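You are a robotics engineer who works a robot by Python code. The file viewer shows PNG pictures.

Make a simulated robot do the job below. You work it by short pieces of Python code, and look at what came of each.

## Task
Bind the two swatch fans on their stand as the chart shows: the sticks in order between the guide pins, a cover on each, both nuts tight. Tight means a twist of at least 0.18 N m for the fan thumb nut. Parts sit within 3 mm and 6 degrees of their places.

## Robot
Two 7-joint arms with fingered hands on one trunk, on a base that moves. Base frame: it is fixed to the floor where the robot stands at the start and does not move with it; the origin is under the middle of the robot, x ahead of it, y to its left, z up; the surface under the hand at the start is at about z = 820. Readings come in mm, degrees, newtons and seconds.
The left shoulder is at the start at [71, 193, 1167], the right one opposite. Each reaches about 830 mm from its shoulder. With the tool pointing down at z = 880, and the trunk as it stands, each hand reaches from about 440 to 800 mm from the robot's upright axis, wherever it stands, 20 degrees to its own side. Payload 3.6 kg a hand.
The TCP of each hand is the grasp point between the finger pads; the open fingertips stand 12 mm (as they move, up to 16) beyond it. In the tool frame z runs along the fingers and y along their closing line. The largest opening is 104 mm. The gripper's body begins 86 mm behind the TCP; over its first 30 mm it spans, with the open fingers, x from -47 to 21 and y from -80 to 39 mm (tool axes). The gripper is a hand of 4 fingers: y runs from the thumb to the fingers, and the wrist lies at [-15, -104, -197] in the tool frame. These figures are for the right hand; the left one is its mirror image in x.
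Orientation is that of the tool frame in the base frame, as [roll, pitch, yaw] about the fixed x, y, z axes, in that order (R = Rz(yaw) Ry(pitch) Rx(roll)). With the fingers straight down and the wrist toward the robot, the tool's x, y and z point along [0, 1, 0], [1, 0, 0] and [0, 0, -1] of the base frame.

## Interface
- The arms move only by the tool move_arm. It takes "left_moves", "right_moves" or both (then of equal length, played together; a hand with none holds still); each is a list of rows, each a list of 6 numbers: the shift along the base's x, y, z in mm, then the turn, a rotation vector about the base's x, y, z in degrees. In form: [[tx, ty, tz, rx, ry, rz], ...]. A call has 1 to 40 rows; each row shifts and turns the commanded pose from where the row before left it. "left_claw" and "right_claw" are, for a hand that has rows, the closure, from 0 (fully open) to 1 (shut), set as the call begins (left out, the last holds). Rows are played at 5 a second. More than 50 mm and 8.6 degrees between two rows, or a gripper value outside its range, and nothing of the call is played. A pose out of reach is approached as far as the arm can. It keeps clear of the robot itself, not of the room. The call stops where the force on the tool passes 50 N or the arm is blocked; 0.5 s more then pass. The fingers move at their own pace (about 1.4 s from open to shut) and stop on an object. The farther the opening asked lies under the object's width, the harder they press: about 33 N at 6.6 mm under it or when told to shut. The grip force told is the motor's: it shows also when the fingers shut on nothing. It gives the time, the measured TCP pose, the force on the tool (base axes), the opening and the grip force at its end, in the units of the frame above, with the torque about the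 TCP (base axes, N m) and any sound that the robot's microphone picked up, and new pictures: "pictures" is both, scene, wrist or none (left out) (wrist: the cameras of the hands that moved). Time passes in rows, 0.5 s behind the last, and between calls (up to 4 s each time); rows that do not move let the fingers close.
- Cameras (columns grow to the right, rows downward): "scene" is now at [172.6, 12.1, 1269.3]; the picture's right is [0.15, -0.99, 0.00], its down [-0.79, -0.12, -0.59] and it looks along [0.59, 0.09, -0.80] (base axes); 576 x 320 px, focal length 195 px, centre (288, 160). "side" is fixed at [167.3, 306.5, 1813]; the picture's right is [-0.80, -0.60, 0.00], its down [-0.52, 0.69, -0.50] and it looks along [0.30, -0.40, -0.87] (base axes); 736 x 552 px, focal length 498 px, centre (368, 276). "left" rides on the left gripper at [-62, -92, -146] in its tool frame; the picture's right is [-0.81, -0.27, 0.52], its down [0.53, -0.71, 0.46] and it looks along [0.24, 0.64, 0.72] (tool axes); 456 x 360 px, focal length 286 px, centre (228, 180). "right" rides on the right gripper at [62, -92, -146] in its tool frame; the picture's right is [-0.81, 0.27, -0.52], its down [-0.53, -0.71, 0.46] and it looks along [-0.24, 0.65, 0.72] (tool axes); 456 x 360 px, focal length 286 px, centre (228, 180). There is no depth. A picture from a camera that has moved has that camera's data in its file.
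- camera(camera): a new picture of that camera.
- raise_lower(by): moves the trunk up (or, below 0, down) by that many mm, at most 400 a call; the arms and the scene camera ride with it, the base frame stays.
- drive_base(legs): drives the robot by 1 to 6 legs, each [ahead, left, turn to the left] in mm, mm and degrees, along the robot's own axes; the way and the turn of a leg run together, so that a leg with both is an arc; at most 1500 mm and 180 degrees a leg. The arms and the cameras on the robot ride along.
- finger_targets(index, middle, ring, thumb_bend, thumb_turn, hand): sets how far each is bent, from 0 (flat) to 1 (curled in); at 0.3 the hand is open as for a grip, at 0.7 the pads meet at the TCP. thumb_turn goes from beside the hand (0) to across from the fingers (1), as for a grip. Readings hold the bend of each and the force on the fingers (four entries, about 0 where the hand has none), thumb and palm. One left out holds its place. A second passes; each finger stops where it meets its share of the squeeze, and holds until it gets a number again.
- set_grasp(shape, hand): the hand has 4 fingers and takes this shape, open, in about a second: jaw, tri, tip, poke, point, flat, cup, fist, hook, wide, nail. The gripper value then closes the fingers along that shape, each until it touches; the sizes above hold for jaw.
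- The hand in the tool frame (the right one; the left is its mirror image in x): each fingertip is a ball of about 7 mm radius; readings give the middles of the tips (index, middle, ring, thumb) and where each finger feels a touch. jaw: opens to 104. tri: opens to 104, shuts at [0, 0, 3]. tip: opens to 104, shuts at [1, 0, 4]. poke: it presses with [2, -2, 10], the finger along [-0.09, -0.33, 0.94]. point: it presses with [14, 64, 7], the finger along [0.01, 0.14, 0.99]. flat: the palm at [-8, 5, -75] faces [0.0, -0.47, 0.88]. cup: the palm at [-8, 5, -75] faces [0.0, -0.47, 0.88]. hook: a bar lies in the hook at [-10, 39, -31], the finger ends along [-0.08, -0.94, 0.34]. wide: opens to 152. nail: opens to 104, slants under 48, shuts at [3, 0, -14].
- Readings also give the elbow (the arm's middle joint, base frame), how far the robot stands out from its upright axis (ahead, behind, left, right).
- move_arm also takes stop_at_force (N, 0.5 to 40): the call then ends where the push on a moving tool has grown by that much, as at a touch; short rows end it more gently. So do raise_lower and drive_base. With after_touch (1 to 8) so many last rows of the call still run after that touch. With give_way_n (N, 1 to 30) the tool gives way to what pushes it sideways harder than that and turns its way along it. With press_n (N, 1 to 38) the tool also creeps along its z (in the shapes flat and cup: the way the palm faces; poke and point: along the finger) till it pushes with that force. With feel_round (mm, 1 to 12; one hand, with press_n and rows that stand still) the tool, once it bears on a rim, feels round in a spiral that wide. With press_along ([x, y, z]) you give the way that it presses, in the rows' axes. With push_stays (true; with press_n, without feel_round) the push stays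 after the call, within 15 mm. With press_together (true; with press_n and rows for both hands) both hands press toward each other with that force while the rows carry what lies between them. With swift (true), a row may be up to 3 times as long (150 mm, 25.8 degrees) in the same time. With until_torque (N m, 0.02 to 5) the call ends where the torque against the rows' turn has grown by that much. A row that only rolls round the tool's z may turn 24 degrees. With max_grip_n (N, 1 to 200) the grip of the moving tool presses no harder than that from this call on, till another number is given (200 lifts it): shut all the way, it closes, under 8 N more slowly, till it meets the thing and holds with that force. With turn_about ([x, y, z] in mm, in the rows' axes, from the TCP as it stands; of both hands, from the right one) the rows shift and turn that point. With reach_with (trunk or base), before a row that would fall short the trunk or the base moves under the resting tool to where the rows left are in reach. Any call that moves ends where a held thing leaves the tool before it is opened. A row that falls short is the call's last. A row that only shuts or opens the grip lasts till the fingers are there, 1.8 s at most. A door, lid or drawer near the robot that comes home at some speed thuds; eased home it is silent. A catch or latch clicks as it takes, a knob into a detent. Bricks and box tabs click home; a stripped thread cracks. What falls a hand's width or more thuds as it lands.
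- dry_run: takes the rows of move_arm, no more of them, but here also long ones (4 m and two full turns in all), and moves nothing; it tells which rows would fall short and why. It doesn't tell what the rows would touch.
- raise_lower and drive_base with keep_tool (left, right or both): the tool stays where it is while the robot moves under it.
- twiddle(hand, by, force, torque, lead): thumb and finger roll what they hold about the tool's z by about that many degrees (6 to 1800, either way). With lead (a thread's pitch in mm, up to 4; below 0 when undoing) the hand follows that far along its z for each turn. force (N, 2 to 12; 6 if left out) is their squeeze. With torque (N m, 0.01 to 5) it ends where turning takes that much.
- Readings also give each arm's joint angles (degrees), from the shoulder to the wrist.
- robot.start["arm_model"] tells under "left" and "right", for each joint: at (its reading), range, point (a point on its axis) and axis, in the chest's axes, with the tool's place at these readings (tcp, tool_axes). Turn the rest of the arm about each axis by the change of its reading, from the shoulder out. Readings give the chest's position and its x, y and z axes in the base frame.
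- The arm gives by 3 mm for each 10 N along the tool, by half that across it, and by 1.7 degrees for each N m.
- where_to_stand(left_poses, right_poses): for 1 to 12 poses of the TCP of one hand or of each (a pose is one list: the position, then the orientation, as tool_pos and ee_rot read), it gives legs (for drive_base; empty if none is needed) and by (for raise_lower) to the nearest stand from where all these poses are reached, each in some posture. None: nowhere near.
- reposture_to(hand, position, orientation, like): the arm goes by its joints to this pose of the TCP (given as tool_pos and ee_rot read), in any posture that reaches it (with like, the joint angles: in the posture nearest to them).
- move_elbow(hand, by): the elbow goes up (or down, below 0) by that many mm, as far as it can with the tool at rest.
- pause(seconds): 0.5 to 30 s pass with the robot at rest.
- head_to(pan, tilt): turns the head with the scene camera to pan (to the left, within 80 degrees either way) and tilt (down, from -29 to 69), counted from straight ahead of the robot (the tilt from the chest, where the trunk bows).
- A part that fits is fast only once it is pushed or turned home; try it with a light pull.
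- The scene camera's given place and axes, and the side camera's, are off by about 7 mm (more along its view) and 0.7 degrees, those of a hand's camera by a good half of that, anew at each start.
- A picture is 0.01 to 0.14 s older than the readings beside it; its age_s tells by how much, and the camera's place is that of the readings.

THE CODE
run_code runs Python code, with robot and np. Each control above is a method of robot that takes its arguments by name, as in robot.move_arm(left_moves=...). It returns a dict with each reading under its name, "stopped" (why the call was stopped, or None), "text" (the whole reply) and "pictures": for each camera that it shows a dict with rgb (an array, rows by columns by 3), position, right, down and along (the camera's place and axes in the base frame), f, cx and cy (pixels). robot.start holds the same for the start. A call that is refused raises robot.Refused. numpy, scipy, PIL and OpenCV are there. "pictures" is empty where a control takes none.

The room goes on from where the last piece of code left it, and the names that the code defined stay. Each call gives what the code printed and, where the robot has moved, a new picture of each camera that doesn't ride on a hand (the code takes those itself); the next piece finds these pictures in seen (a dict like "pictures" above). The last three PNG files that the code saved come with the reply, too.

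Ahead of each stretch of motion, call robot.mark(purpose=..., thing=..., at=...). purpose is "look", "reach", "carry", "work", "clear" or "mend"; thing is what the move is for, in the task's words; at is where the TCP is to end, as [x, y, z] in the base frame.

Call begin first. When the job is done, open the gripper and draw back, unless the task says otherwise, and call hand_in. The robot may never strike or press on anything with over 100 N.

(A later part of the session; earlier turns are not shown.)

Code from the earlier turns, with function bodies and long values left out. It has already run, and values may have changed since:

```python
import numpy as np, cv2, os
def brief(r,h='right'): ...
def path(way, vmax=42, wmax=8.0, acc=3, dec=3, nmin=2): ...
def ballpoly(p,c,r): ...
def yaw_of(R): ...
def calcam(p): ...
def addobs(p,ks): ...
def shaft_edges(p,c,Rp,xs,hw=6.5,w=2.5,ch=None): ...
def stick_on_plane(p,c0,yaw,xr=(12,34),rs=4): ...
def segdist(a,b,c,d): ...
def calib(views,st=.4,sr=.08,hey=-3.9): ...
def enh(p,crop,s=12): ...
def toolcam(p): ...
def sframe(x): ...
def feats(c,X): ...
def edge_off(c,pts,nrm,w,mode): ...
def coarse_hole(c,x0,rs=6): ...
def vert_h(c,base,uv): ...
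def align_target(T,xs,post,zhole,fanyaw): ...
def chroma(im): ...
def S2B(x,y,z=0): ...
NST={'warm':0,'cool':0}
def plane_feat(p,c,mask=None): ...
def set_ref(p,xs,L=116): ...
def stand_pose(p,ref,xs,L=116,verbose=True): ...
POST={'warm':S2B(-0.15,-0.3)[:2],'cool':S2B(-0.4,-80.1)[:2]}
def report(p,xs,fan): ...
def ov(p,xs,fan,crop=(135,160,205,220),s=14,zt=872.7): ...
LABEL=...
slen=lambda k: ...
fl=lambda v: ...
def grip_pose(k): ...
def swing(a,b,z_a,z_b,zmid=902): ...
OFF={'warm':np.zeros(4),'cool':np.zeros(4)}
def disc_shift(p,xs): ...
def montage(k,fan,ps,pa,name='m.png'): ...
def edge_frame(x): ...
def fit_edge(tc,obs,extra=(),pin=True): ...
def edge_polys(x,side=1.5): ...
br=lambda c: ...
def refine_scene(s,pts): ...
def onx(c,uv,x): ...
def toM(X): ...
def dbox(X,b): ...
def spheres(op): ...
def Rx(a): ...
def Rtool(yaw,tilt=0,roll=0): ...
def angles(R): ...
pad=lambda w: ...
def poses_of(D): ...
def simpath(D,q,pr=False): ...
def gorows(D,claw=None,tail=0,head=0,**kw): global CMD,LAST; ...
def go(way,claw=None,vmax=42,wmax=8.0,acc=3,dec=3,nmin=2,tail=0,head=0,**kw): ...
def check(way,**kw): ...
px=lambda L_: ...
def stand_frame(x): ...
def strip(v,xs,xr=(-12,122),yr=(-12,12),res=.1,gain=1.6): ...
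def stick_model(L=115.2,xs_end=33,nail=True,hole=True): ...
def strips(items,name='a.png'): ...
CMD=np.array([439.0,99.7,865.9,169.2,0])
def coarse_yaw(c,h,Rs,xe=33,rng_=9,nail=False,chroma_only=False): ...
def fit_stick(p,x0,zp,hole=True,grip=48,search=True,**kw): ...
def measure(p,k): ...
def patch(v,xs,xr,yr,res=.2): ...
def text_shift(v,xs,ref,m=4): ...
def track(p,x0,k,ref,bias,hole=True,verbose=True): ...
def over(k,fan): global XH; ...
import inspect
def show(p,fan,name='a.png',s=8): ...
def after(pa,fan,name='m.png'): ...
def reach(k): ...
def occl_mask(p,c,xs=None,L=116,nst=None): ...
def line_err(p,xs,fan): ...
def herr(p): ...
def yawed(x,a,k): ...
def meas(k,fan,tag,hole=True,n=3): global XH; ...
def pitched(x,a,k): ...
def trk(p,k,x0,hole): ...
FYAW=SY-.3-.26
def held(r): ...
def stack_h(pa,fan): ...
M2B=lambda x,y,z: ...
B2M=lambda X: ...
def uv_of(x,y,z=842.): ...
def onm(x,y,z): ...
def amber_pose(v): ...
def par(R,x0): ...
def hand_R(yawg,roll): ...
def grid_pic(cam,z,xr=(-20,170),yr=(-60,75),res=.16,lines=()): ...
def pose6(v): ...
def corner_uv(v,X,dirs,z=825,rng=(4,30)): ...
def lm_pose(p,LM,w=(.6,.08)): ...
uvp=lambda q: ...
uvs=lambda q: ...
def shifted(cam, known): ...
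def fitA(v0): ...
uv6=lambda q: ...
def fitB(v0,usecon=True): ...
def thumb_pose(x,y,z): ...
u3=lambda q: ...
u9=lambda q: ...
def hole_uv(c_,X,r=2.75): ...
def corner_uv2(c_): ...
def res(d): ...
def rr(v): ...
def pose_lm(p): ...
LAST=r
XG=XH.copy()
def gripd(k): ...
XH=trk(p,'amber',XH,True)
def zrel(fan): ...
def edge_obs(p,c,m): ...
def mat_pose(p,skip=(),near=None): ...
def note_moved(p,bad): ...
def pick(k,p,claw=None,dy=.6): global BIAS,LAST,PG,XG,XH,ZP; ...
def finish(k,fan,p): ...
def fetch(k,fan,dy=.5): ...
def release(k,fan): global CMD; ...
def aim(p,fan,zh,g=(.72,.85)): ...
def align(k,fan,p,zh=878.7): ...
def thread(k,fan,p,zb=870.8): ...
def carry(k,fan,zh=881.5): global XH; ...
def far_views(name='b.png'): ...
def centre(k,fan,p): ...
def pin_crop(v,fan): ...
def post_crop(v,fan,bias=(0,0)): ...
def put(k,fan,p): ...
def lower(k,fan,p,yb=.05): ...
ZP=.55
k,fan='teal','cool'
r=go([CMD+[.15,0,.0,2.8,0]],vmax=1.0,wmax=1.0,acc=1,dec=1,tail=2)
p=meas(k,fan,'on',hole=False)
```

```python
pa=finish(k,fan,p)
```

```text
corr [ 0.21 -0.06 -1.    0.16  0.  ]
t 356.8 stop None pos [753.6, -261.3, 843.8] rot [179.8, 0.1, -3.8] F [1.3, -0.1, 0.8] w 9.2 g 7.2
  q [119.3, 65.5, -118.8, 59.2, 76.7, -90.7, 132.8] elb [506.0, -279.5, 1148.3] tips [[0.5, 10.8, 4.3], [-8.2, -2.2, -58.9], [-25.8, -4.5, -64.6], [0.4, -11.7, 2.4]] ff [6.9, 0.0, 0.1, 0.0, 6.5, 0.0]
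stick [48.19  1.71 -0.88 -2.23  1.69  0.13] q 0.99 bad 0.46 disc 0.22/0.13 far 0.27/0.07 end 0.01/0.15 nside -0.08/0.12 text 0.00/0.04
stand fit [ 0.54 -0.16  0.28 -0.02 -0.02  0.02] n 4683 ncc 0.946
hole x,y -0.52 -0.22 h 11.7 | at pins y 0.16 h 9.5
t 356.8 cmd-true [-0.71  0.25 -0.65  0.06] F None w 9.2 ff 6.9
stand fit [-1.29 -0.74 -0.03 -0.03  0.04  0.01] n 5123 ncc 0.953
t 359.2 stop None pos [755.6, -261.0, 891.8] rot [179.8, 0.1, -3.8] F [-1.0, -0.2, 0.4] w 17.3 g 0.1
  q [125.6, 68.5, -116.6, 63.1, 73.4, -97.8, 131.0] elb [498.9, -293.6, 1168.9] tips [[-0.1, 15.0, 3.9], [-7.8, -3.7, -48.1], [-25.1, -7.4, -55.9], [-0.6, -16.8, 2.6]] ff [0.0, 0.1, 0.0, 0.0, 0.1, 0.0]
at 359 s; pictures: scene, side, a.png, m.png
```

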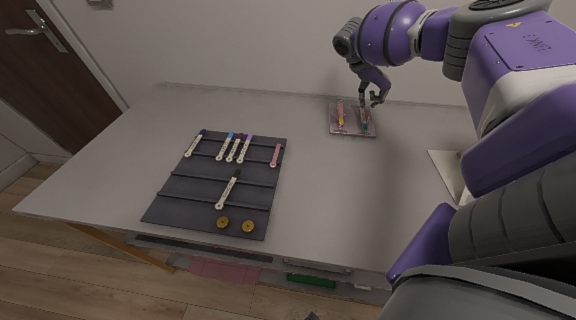

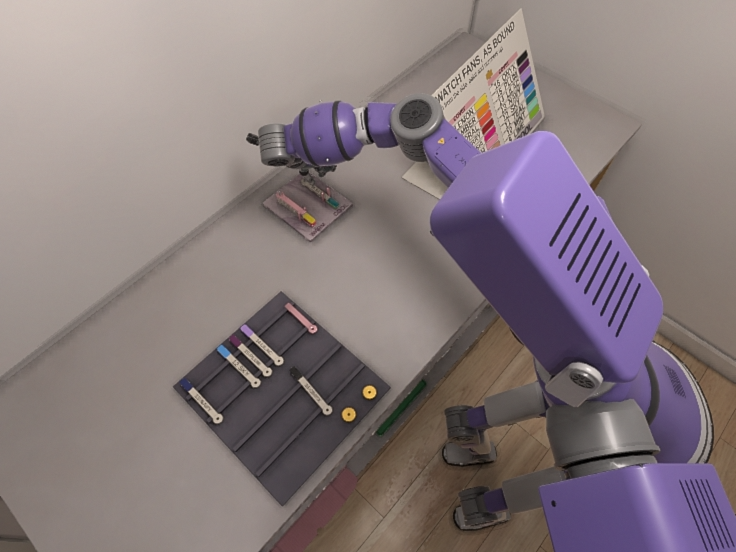

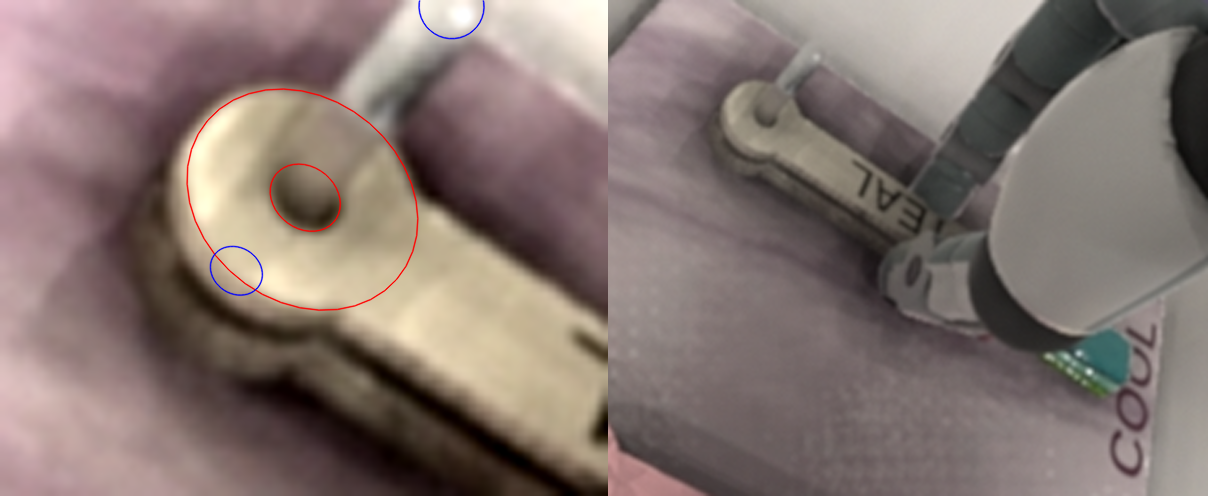

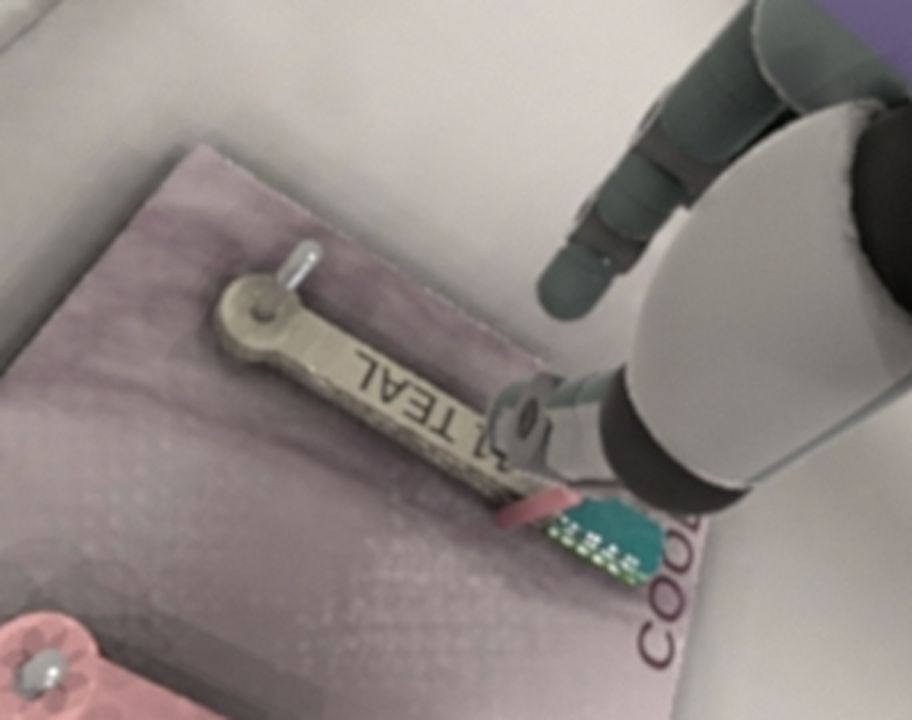

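```python
src=inspect.getsource(lower).replace('a[0]-min(.3,.02*(a[2]-z))','a[0]'); exec(src)
def carry(k,fan,zh=881.5):
    global XH
    XH=yawed(XG,-.7*XG[3]-.3,k); XH[0]+=.45
    h,Rs=sframe(XH); yw=FYAW-XH[3]; t=np.r_[POST[fan],zh-1.5]-Rtool(yw)@(h-1.5*Rs[:,2]); hv=np.r_[np.r_[t,yw]+OFF[fan],0]
    up=[CMD[0],CMD[1],CMD[2]+17,CMD[3],0]
    way=[up]+swing(up,hv,888,900)+[list(hv)]; check(way)
    robot.mark(purpose='carry',thing=LABEL[k],at=fl([t[0],t[1],zrel(fan)]))
    D=path([pad(up)]+[pad(w) for w in way[1:]],42,8.0,3,10,35); c0=np.array(pad(CMD))
    D=np.vstack([c0,c0+[0,0,2.5,0,0,0],c0+[0,0,8,0,0,0],D])
    r=gorows(D,tail=2); brief(r)
    if r['stopped']: raise RuntimeError(r['stopped'])
    assert held(r)
    return meas(k,fan,'over')
OFF['cool']=np.array([-.6,-.2,-.4,.05])
p=fetch('sky','cool',dy=1.0)
```

```text
t 364.5 stop None pos [590.5, 188.4, 861.0] rot [179.9, 0.3, 174.0] F [-0.4, -0.5, 0.1] w 17.3 g 0.1
  q [123.0, 46.7, -116.5, 86.5, 98.2, -30.2, -5.4] elb [522.8, -176.4, 1169.1] tips [[-0.1, 15.0, 3.9], [-8.4, -3.9, -46.8], [-25.1, -7.4, -55.9], [-0.6, -16.8, 2.6]] ff [0.0, 0.0, 0.1, 0.0, 0.0, 0.1]
mat fit [ 0.99 -1.52  0.71  0.03  0.   -0.38] n 3 ['left'] off: {}
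sky hole off [-0.07 -0.21] r 9.28 e 0.07 dyaw 0.18
corr [ -0.5    2.93 -21.74   0.69   0.  ]
mat fit [-0.06 -0.44 -0.44 -0.03 -0.05 -0.03] n 2 ['left'] off: {}
pinch error [ 0.09 -1.9   0.22]
t 367.2 grip w 8.4 ff [5.9, 0.0, 0.0, 0.0, 5.8, 0.0] touch [[0.6, 5.9, 3.8], None, None, [0.2, -5.4, 3.0]] F [-0.05, -0.06, 0.06]
mat fit [-0.17 -0.46 -0.34 -0.02 -0.04 -0.02] n 2 ['left'] off: {}
stick [48.69 -2.15  1.36  1.91  0.    0.15] hole -0.02/0.05 disc 0.09/0.04 far 0.07/0.08 end -0.44/0.11 nside 0.07/0.10
ZP 1.32 by readings 1.54
XG [48.69 -2.15  1.36  1.91  0.    0.15]
t 375.6 stop None pos [754.1, -263.3, 884.1] rot [180.0, 0.3, -5.9] F [0.1, -0.5, -0.6] w 8.8 g 7.3
  q [121.1, 66.6, -115.2, 59.3, 75.0, -96.3, 132.1] elb [506.1, -286.5, 1166.9] tips [[0.3, 11.2, 4.5], [-7.8, -2.4, -59.0], [-26.1, -3.7, -65.4], [1.2, -12.8, 3.5]] ff [6.0, 0.1, 0.0, 0.0, 6.2, 0.0]
stick [49.05  0.42  0.68 -0.97  0.77 -0.14] q 0.97 bad 0.40 hole 0.02/0.04 disc -0.03/0.14 far -0.22/0.17 end -0.10/0.18 nside 0.00/0.04 text 0.00/0.00
stand fit [ 0.91  0.15 -0.97 -0.03  0.    0.28] n 5110 ncc 0.967
hole x,y 0.68 -1.90 h 48.6 | at pins y -0.58 h 47.9
t 375.6 cmd-true [-1.3   0.8  -0.56 -0.2 ] F [-0.06, 0.22, -0.25] w 8.8 ff 6.0
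at 376 s; pictures: scene, side, a.png
```

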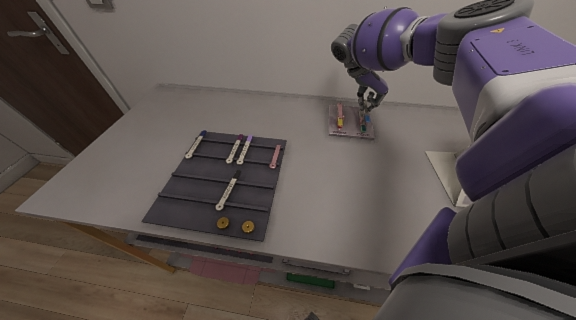

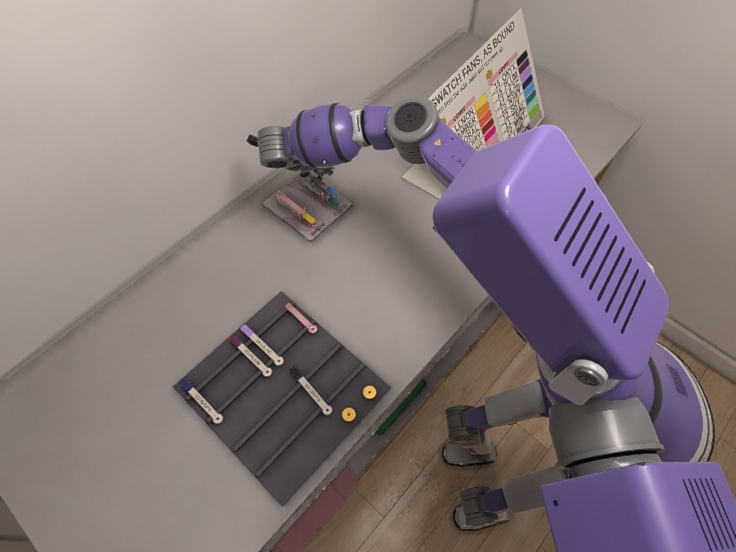

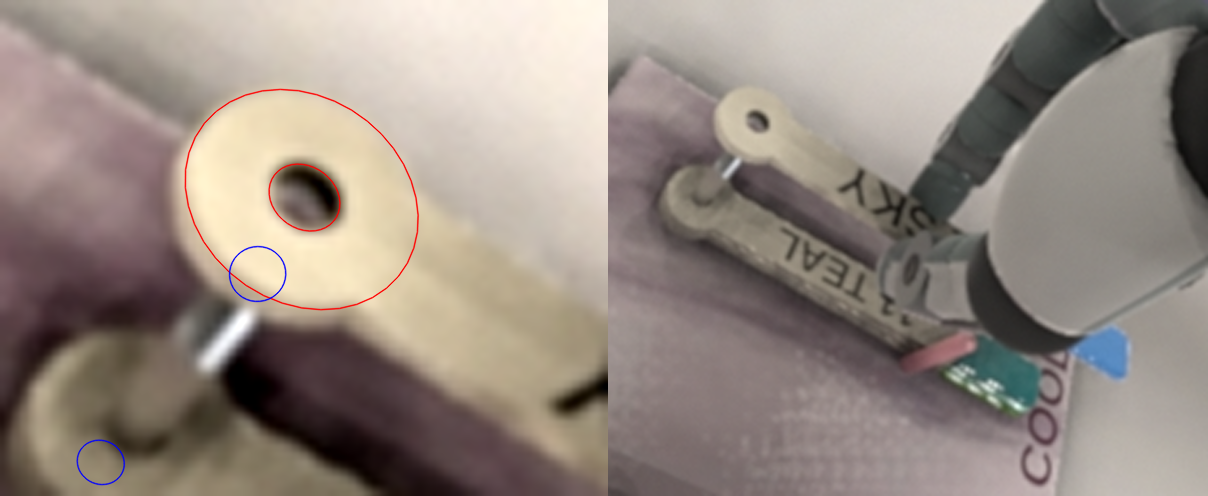

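```python
print(LAST['robot x, y, heading'],LAST['chest position'])
def put(k,fan,p):
    assert p['ncc']>.85
    if herr(p)>.5 or abs(p['E'][1][1])>.9 or p['E'][0][2]>48.5: p=align(k,fan,p)
    if herr(p)>1.35: p=align(k,fan,p,878.2)
    show(p,fan); assert herr(p)<1.5; pit=XH[4]
    p=thread(k,fan,p,870.8+np.clip(XH[4]-.5,0,1.5)*1.2); show(p,fan)
    if XH[4]-pit>3 and p['E'][0][2]>41 and herr(p)<3.5:
        print('rim on the post tip'); t,R=p['T']; d=aim(p,fan,(t+R@sframe(XH)[0])[2])-CMD; d[3]*=.8; print(d)
        r=go([CMD+d],vmax=1.0,wmax=1.0,acc=1,dec=1,tail=2); p=meas(k,fan,'on',hole=False); show(p,fan)
    assert herr(p)<1.4 and abs(XH[4]-pit)<3.5 and p['E'][0][2]<41.5, 'not on the post?'
    return finish(k,fan,p)
pa=put('sky','cool',p)
```

```text
[25.9, -85.1, 42.7] [66.3, -53.2, 1179.0]
corr [-0.42  0.95 -3.42  0.99  0.  ]
stick [48.67 -1.62  0.58  1.03  0.9  -0.04] q 0.97 bad 0.31 hole 0.00/0.04 disc 0.04/0.10 far -0.18/0.23 end -0.03/0.08 nside -0.00/0.04 text -0.02/0.04
stand fit [ 0.29 -0.68  0.4  -0.01  0.03 -0.05] n 5126 ncc 0.962
hole x,y -0.93 1.86 h 45.9 | at pins y -0.32 h 44.9
t 376.6 cmd-true [-0.62  0.43 -1.07  0.17] F [0.08, 0.22, 0.06] w 8.1 ff 5.4
corr [ 0.6  -0.48 -1.17 -1.63  0.  ]
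stick [48.7  -1.64  0.58  1.03  0.9  -0.07] q 0.97 bad 0.24 hole 0.01/0.03 disc -0.00/0.10 far -0.17/0.22 end -0.01/0.05 nside 0.02/0.04 text -0.01/0.03
stand fit [ 0.   -0.29 -0.1  -0.01 -0.03  0.  ] n 5086 ncc 0.969
hole x,y -0.79 -0.84 h 43.7 | at pins y -1.26 h 42.7
t 377.5 cmd-true [ 0.07  1.55 -0.09 -0.14] F [-0.62, -0.24, -0.42] w 8.1 ff 5.5
corr [ 0.64  0.87 -5.97 -0.32  0.  ]
stick [48.89 -0.   -2.17 -0.6   4.14 -0.02] q 0.98 bad 0.34 disc 0.03/0.19 far 0.01/0.37 end -0.03/0.15 nside 0.06/0.06 text 0.01/0.01
stand fit [ 0.81 -0.14 -0.32 -0.01 -0.02  0.07] n 5071 ncc 0.959
hole x,y 0.44 -0.61 h 40.2 | at pins y 1.83 h 34.9
t 378.8 cmd-true [-0.49  0.37  0.25  0.06] F [0.07, -0.02, 0.27] w 8.8 ff 5.9
corr [-0.35 -0.76 -0.55  0.4   0.  ]
stick [49.11 -0.64  0.28  0.12  1.22 -0.01] q 0.98 bad 0.32 disc 0.09/0.12 far -0.13/0.34 end 0.03/0.14 nside -0.01/0.03 text 0.00/0.01
stand fit [-0.33 -0.41  0.64  0.    0.02 -0.02] n 5085 ncc 0.961
hole x,y -0.25 -0.56 h 37.7 | at pins y 0.17 h 36.3
t 379.7 cmd-true [ 0.11  0.59 -0.31 -0.11] F [0.19, -0.26, 0.16] w 8.8 ff 5.9
corr [ 0.16  0.07 -1.    0.25  0.  ]
t 382.5 stop None pos [754.8, -262.2, 849.1] rot [179.9, 0.2, -6.4] F [-0.1, -0.7, 0.7] w 8.3 g 6.7
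  q [115.2, 64.3, -114.3, 55.8, 76.5, -92.2, 133.1] elb [507.7, -271.5, 1150.3] tips [[1.4, 10.4, 4.9], [-7.8, -2.4, -59.0], [-26.1, -3.7, -65.4], [0.1, -11.8, 3.0]] ff [5.4, 0.0, 0.1, 0.0, 5.4, 0.0]
stick [48.78 -1.36 -0.01  0.65  1.58  0.13] q 0.98 bad 0.29 disc 0.10/0.10 far 0.23/0.26 end -0.03/0.12 nside -0.09/0.14 text -0.01/0.01
stand fit [-0.1   0.54  0.77  0.01  0.01  0.04] n 4863 ncc 0.958
hole x,y 0.42 0.73 h 15.4 | at pins y 0.81 h 13.5
t 382.5 cmd-true [-0.78  0.33 -1.11  0.19] F None w 8.3 ff 5.4
stand fit [ 0.12 -0.22  0.21  0.01 -0.02 -0.02] n 5115 ncc 0.954
t 384.8 stop None pos [754.6, -262.5, 891.6] rot [179.9, 0.2, -6.4] F [0.4, 0.7, -0.1] w 15.4 g 0.1
  q [120.7, 67.0, -112.5, 59.3, 73.5, -98.2, 131.6] elb [503.4, -284.6, 1168.7] tips [[0.8, 15.5, 2.9], [-8.6, -4.3, -46.9], [-25.0, -6.9, -55.4], [-0.5, -15.3, 2.6]] ff [0.0, 0.0, 0.0, 0.0, 0.1, 0.0]
at 385 s; pictures: scene, side, a.png, m.png
```

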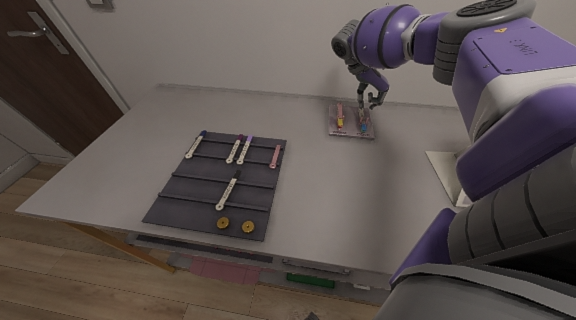

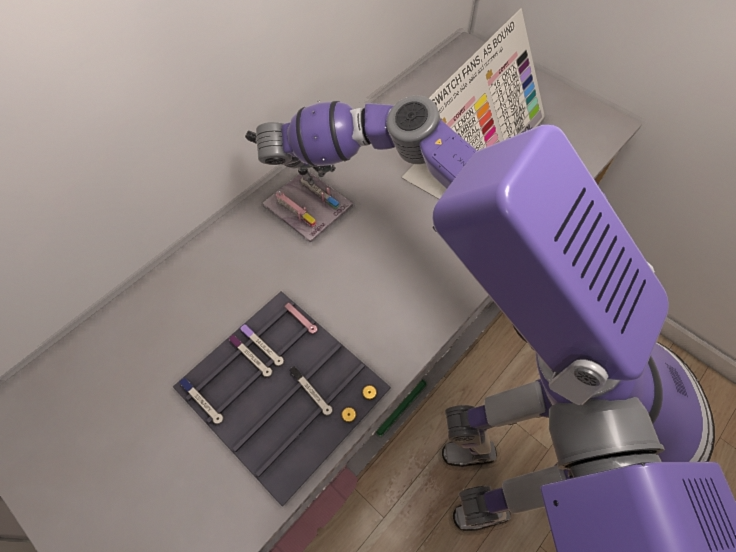

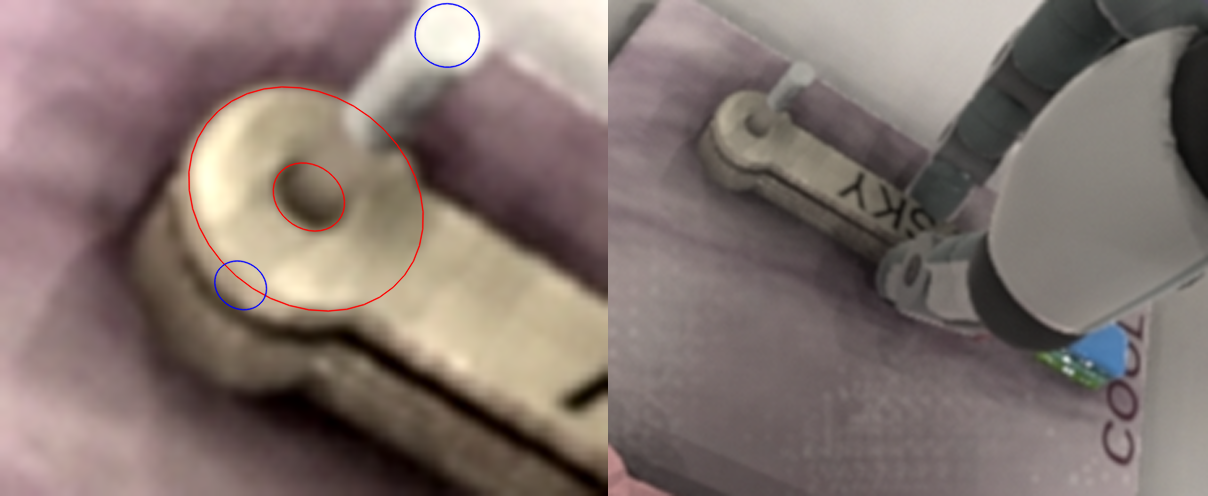

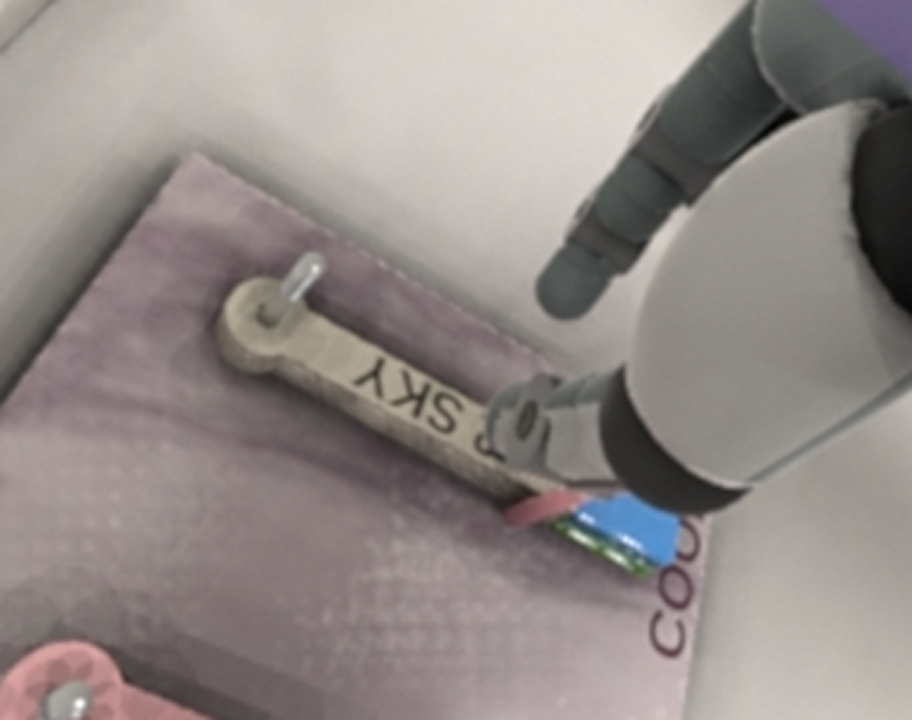

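```python
exec(inspect.getsource(carry).replace('42,8.0,3,10,35','42,8.0,3,6,2'))
OFF['cool']=np.array([-.6,.2,-.5,.05])
p=fetch('navy','cool',dy=.2)
```

```text
t 390.5 stop None pos [600.1, 284.1, 862.1] rot [179.8, 0.3, 174.1] F [0.0, -0.2, -0.7] w 15.4 g 0.1
  q [114.6, 29.6, -104.4, 62.5, 103.0, -37.4, -13.7] elb [507.5, -83.4, 1138.4] tips [[0.8, 15.5, 2.9], [-8.6, -4.3, -46.9], [-25.0, -6.9, -55.4], [-0.5, -15.3, 2.6]] ff [0.0, 0.1, 0.0, 0.1, 0.0, 0.0]
mat fit [-0.04  0.8   0.05  0.01  0.02 -0.03] n 0 ['left'] off: {}
navy hole off [-0.29  0.64] r 9.22 e 0.10 dyaw 0.08
corr [  0.28   0.87 -21.64  -0.03   0.  ]
mat fit [-0.06 -0.05 -0.01  0.    0.01 -0.01] n 0 ['left'] off: {}
pinch error [-0.53  0.67  0.18]
t 393.2 grip w 5.1 ff [7.2, 0.0, 0.0, 0.1, 7.2, 0.0] touch [[1.5, 4.5, 3.8], None, None, [-0.1, -7.6, 3.3]] F [0.06, -0.14, 0.57]
mat fit [-0.05  0.08  0.02  0.01  0.01 -0.01] n 0 ['left'] off: {}
stick [49.36 -2.5   1.45  1.34  0.    0.15] hole -0.02/0.05 disc 0.13/0.07 far 0.04/0.03 end -1.20/0.09 nside 0.05/0.18
ZP 1.36 by readings 1.45
XG [49.36 -2.5   1.45  1.34  0.    0.15]
t 399.6 stop None pos [752.9, -262.8, 881.3] rot [179.8, 0.0, -5.7] F [0.8, 0.3, -0.4] w 6.3 g 7.0
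  q [121.9, 67.1, -116.1, 60.5, 74.9, -96.2, 132.7] elb [505.0, -287.4, 1166.7] tips [[0.7, 9.7, 4.3], [-8.2, -2.2, -59.2], [-24.5, -4.1, -64.5], [-0.5, -11.7, 2.7]] ff [7.6, 0.1, 0.1, 0.1, 7.6, 0.1]
stick [49.66 -1.54  0.71  0.5   0.79 -0.16] q 0.98 bad 0.45 hole 0.02/0.04 disc -0.05/0.18 far -0.19/0.17 end -0.11/0.15 nside 0.04/0.12 text 0.00/0.02
stand fit [ 0.22 -0.06  0.36 -0.01  0.   -0.03] n 5062 ncc 0.959
hole x,y -0.00 -0.21 h 47.6 | at pins y -0.78 h 46.5
t 399.6 cmd-true [-0.71  0.53  0.67  0.02] F [0.5, -0.35, 0.17] w 6.3 ff 7.6
at 400 s; pictures: scene, side, a.png
```

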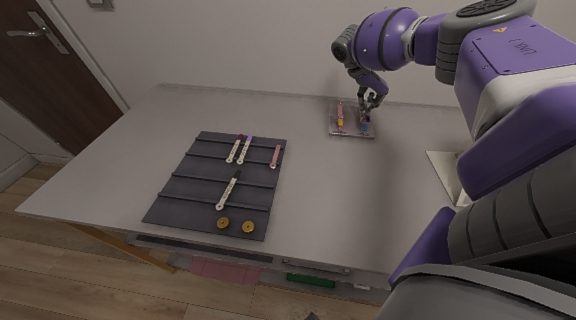

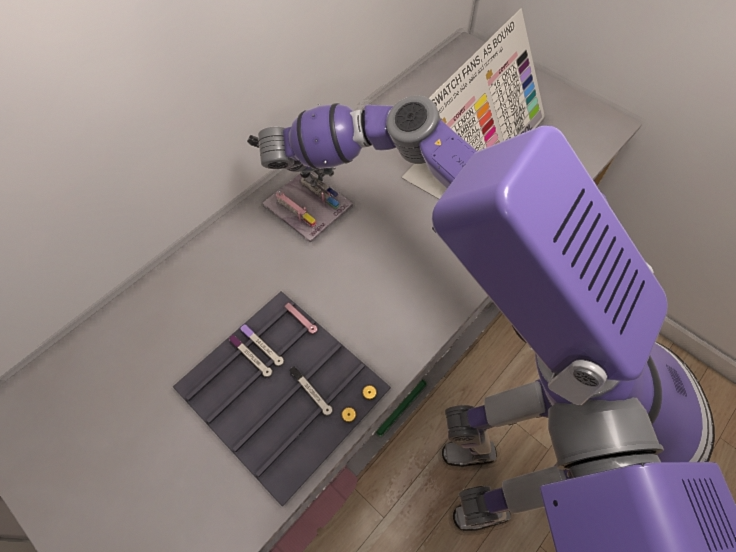

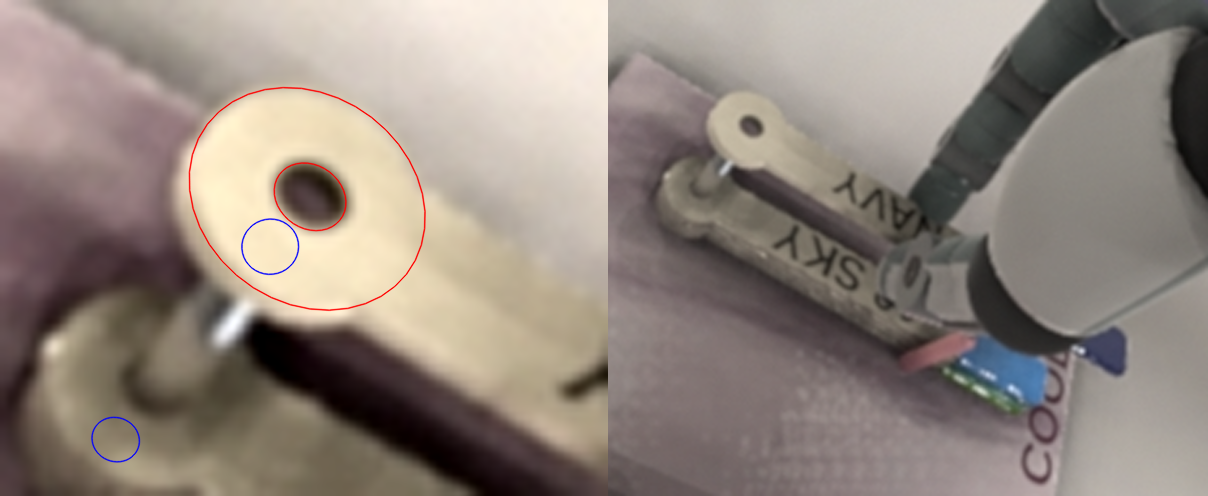

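```python
pa=put('navy','cool',p)
```

```text
corr [ 0.04  0.49 -9.94 -0.43  0.  ]
stick [49.71 -1.67  0.63  0.64  0.86 -0.02] q 0.98 bad 0.27 disc 0.01/0.16 far -0.03/0.33 end -0.02/0.14 nside 0.06/0.11 text 0.01/0.00
stand fit [-0.58  0.24  0.8   0.01  0.03 -0.02] n 5069 ncc 0.956
hole x,y 0.28 0.06 h 38.2 | at pins y -0.06 h 37.0
t 401.3 cmd-true [-0.95  0.75  0.21  0.07] F [-0.18, -0.19, 0.09] w 6.3 ff 7.6
corr [-0.17  0.06 -1.   -0.05  0.  ]
t 404.3 stop None pos [752.9, -261.7, 852.4] rot [179.9, -0.1, -6.2] F [0.2, 0.2, -0.3] w 5.5 g 7.3
  q [118.4, 64.6, -118.5, 57.3, 77.9, -91.6, 133.9] elb [506.1, -277.1, 1153.6] tips [[0.4, 9.2, 3.9], [-8.2, -2.2, -59.2], [-24.5, -4.1, -64.5], [1.4, -12.5, 2.5]] ff [7.6, 0.0, 0.0, 0.1, 7.4, 0.1]
stick [50.05 -1.5   0.57 -0.02  0.93  0.01] q 0.98 bad 0.50 disc 0.02/0.09 far 0.16/0.06 end 0.09/0.71 nside 0.01/0.11 text -0.00/0.00
stand fit [ 0.52 -0.12 -0.29 -0.   -0.02  0.03] n 4773 ncc 0.957
hole x,y 0.67 0.96 h 17.7 | at pins y 1.68 h 16.3
t 404.3 cmd-true [-1.27 -0.05 -0.09 -0.  ] F None w 5.5 ff 7.6
stand fit [-0.33 -0.11 -0.02 -0.01  0.    0.01] n 5059 ncc 0.962
t 406.5 stop None pos [752.2, -261.0, 891.2] rot [179.9, -0.1, -6.2] F [-0.6, 0.1, 0.0] w 18.3 g 0.1
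  q [123.9, 67.3, -116.8, 61.2, 75.0, -97.6, 132.9] elb [505.2, -285.7, 1171.8] tips [[1.2, 16.0, 3.7], [-9.6, -3.9, -46.0], [-24.6, -7.4, -55.0], [0.1, -17.1, 2.5]] ff [0.0, 0.0, 0.1, 0.0, 0.1, 0.0]
at 407 s; pictures: scene, side, a.png, m.png
```

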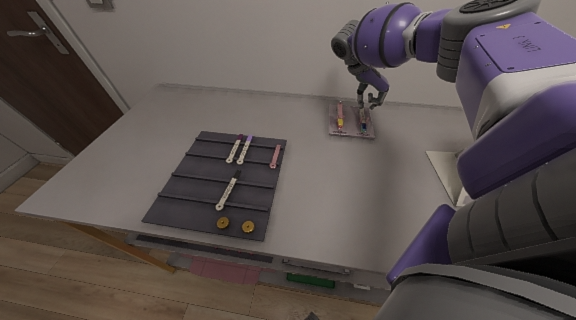

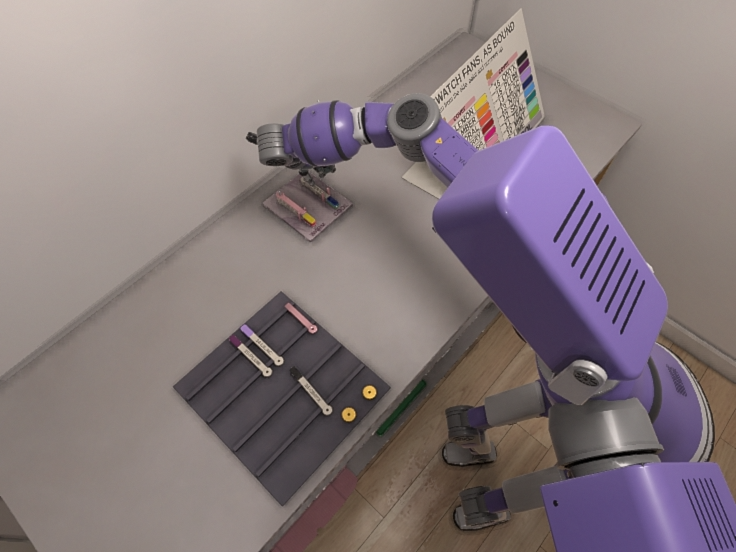

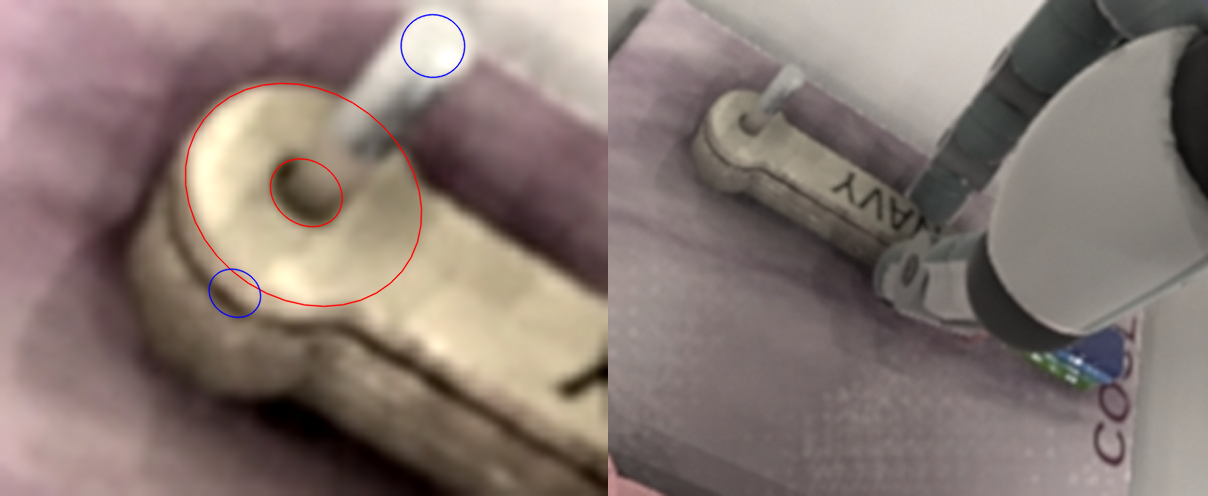

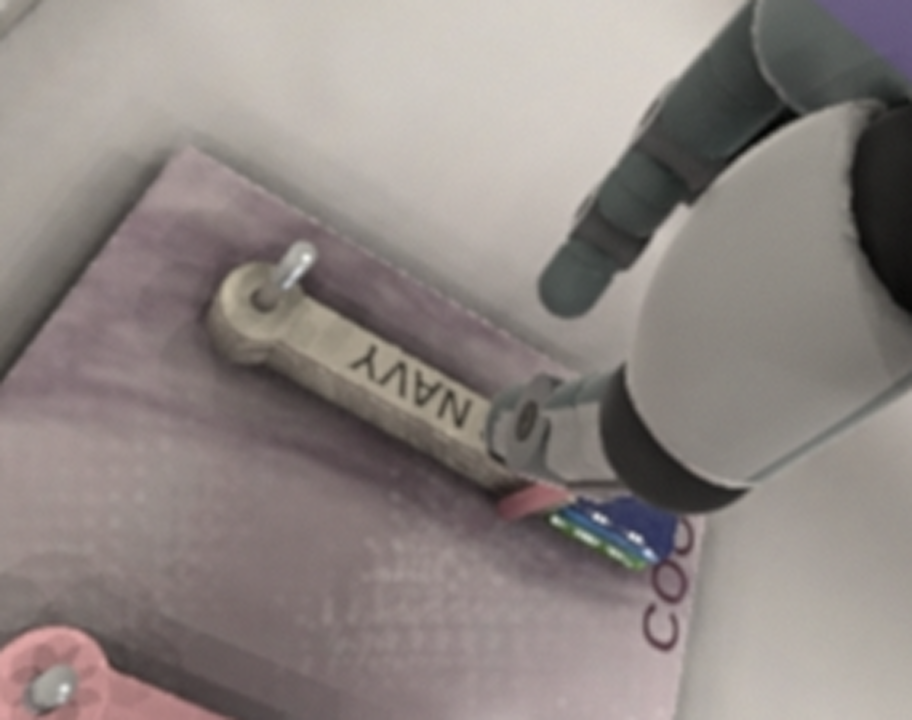

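```python
import inspect
k='lilac'; p=fetch(k,'cool',dy=.1)
```

```text
t 412.5 stop None pos [584.6, 125.6, 863.5] rot [179.9, 0.1, 174.1] F [0.3, -0.7, -0.6] w 18.3 g 0.1
  q [126.5, 57.3, -121.0, 96.9, 95.8, -28.6, -6.2] elb [516.5, -236.5, 1179.9] tips [[1.2, 16.0, 3.7], [-9.6, -3.9, -46.0], [-24.6, -7.4, -55.0], [0.1, -17.1, 2.5]] ff [0.0, 0.0, 0.1, 0.1, 0.1, 0.1]
mat fit [-0.94  0.15  0.1   0.02 -0.    0.  ] n 1 ['left'] off: {}
lilac hole off [-0.06  0.09] r 9.27 e 0.06 dyaw -0.38
corr [  0.14   0.53 -21.93  -0.05   0.  ]
mat fit [-0.1  -0.6  -0.25 -0.   -0.01  0.01] n 0 ['left'] off: {}
pinch error [-0.83  0.32  0.38]
t 415.3 grip w 6.2 ff [7.1, 0.0, 0.0, 0.1, 7.0, 0.1] touch [[1.3, 7.2, 3.4], None, None, [0.0, -5.3, 3.0]] F [0.07, 0.08, 0.03]
mat fit [-0.12 -0.84 -0.59 -0.03 -0.02  0.01] n 0 ['left'] off: {}
stick [49.3  -2.2   0.65  2.88  0.    0.11] hole -0.01/0.04 disc 0.13/0.05 far 0.04/0.04 end -0.74/0.10 nside 0.04/0.11
ZP 0.59 by readings 1.16
XG [49.3  -2.2   0.65  2.88  0.    0.11]
t 421.9 stop None pos [751.7, -261.9, 880.9] rot [179.8, 0.1, -6.2] F [-0.1, -0.4, 0.0] w 8.3 g 7.0
  q [120.2, 66.8, -114.0, 59.7, 74.4, -96.7, 132.7] elb [507.0, -284.2, 1161.3] tips [[1.0, 10.8, 3.8], [-8.4, -2.0, -58.0], [-25.1, -3.9, -66.8], [-0.1, -10.8, 2.8]] ff [6.7, 0.1, 0.0, 0.1, 6.8, 0.0]
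stick [49.25  0.09  0.34  0.73  0.28 -0.11] q 0.97 bad 0.40 hole 0.04/0.06 disc 0.01/0.16 far -0.09/0.20 end -0.02/0.13 nside -0.07/0.05 text 0.01/0.02
stand fit [ 0.6  -0.06  0.56 -0.   -0.   -0.09] n 5047 ncc 0.965
hole x,y -0.27 -1.47 h 47.0 | at pins y -1.62 h 46.7
t 421.9 cmd-true [-0.79  1.3   0.74  0.1 ] F [0.19, 0.21, -0.38] w 8.3 ff 6.7
at 422 s; pictures: scene, side, a.png
```

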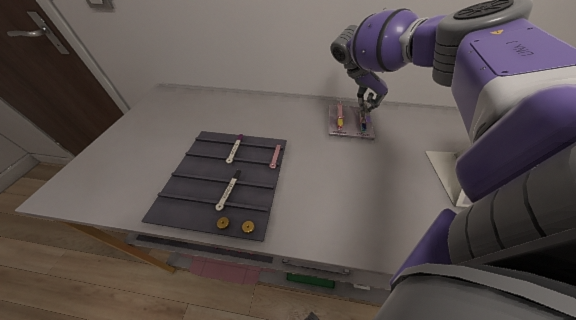

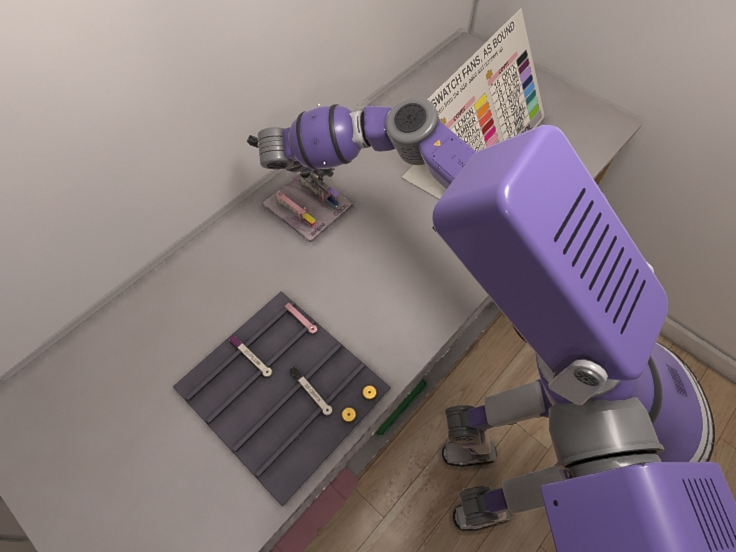

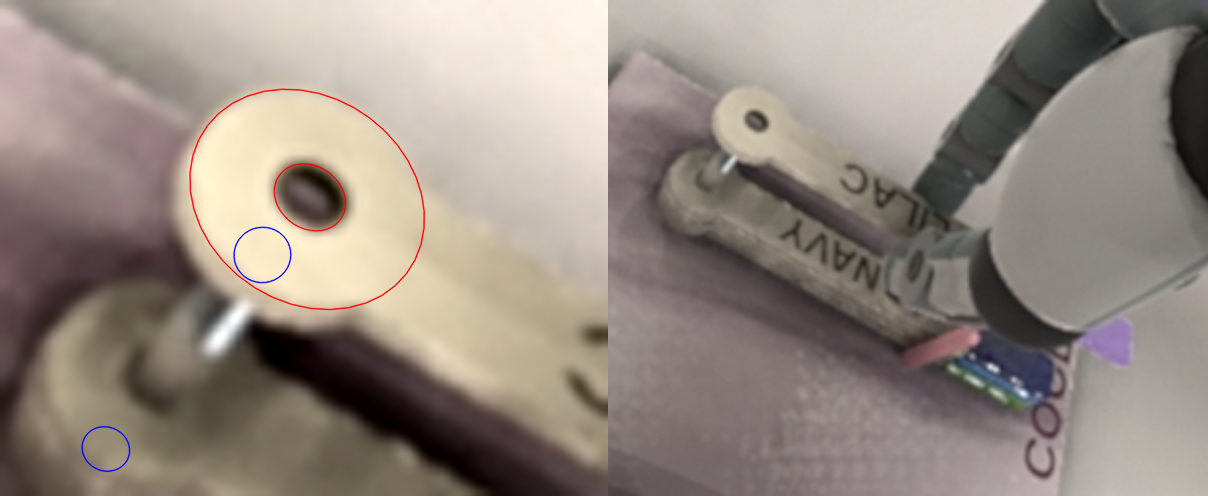

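```python
pa=put(k,'cool',p)
```

```text
corr [ 0.3   1.3  -1.83 -0.12  0.  ]
stick [49.25  0.    0.23  0.83  0.41 -0.07] q 0.98 bad 0.42 hole 0.02/0.04 disc 0.03/0.16 far -0.07/0.26 end 0.01/0.20 nside -0.03/0.06 text 0.01/0.02
stand fit [-0.57 -0.48  0.38  0.02  0.02 -0.02] n 5032 ncc 0.955
hole x,y 0.11 1.13 h 46.2 | at pins y 0.64 h 45.6
t 422.8 cmd-true [-1.09  0.27 -0.11 -0.16] F [0.26, -0.37, -0.46] w 8.3 ff 6.8
corr [-0.14 -0.68 -8.93 -0.36  0.  ]
stick [49.21 -0.05  0.35  0.86  0.26  0.06] q 0.98 bad 0.38 disc 0.14/0.13 far 0.15/0.27 end 0.07/0.14 nside -0.03/0.04 text 0.00/0.02
stand fit [ 0.02 -0.3   0.78 -0.01 -0.03 -0.03] n 5042 ncc 0.955
hole x,y 0.46 0.34 h 37.5 | at pins y 0.55 h 37.1
t 424.3 cmd-true [-1.6   0.23 -0.44  0.02] F [0.21, 0.07, -0.11] w 8.3 ff 6.8
corr [-0.31 -0.22 -1.    0.08  0.  ]
t 426.7 stop None pos [752.5, -259.7, 854.3] rot [179.8, 0.1, -6.7] F [-0.3, -0.8, 0.9] w 8.3 g 6.7
  q [115.6, 64.9, -113.3, 56.7, 75.6, -93.3, 133.6] elb [509.0, -274.6, 1153.2] tips [[1.0, 10.8, 3.8], [-8.4, -2.0, -58.0], [-25.1, -3.9, -66.8], [-0.1, -10.8, 2.8]] ff [6.3, 0.0, 0.0, 0.0, 6.8, 0.0]
stick [49.25  0.19  0.11  0.35  0.54  0.06] q 0.98 bad 0.38 disc 0.11/0.16 far 0.22/0.07 end -0.01/0.15 nside -0.01/0.08 text 0.01/0.02
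stand fit [ 1.13 -0.93 -0.23 -0.02 -0.07  0.01] n 4768 ncc 0.957
hole x,y 0.40 -0.84 h 20.5 | at pins y 0.05 h 19.8
t 426.7 cmd-true [-1.69  1.06 -0.41  0.1 ] F None w 8.3 ff 6.3
stand fit [ 0.47  0.04 -0.55  0.01 -0.05 -0.02] n 5040 ncc 0.954
t 428.9 stop None pos [752.3, -259.9, 893.5] rot [179.8, 0.1, -6.6] F [-0.1, 0.2, 0.4] w 16.0 g 0.1
  q [120.6, 67.3, -111.6, 60.4, 73.1, -99.1, 132.6] elb [505.6, -286.6, 1164.6] tips [[-0.3, 15.4, 4.2], [-8.5, -4.1, -46.7], [-25.5, -7.0, -55.1], [-0.6, -16.6, 3.2]] ff [0.1, 0.1, 0.0, 0.1, 0.0, 0.0]
at 429 s; pictures: scene, side, a.png, m.png
```

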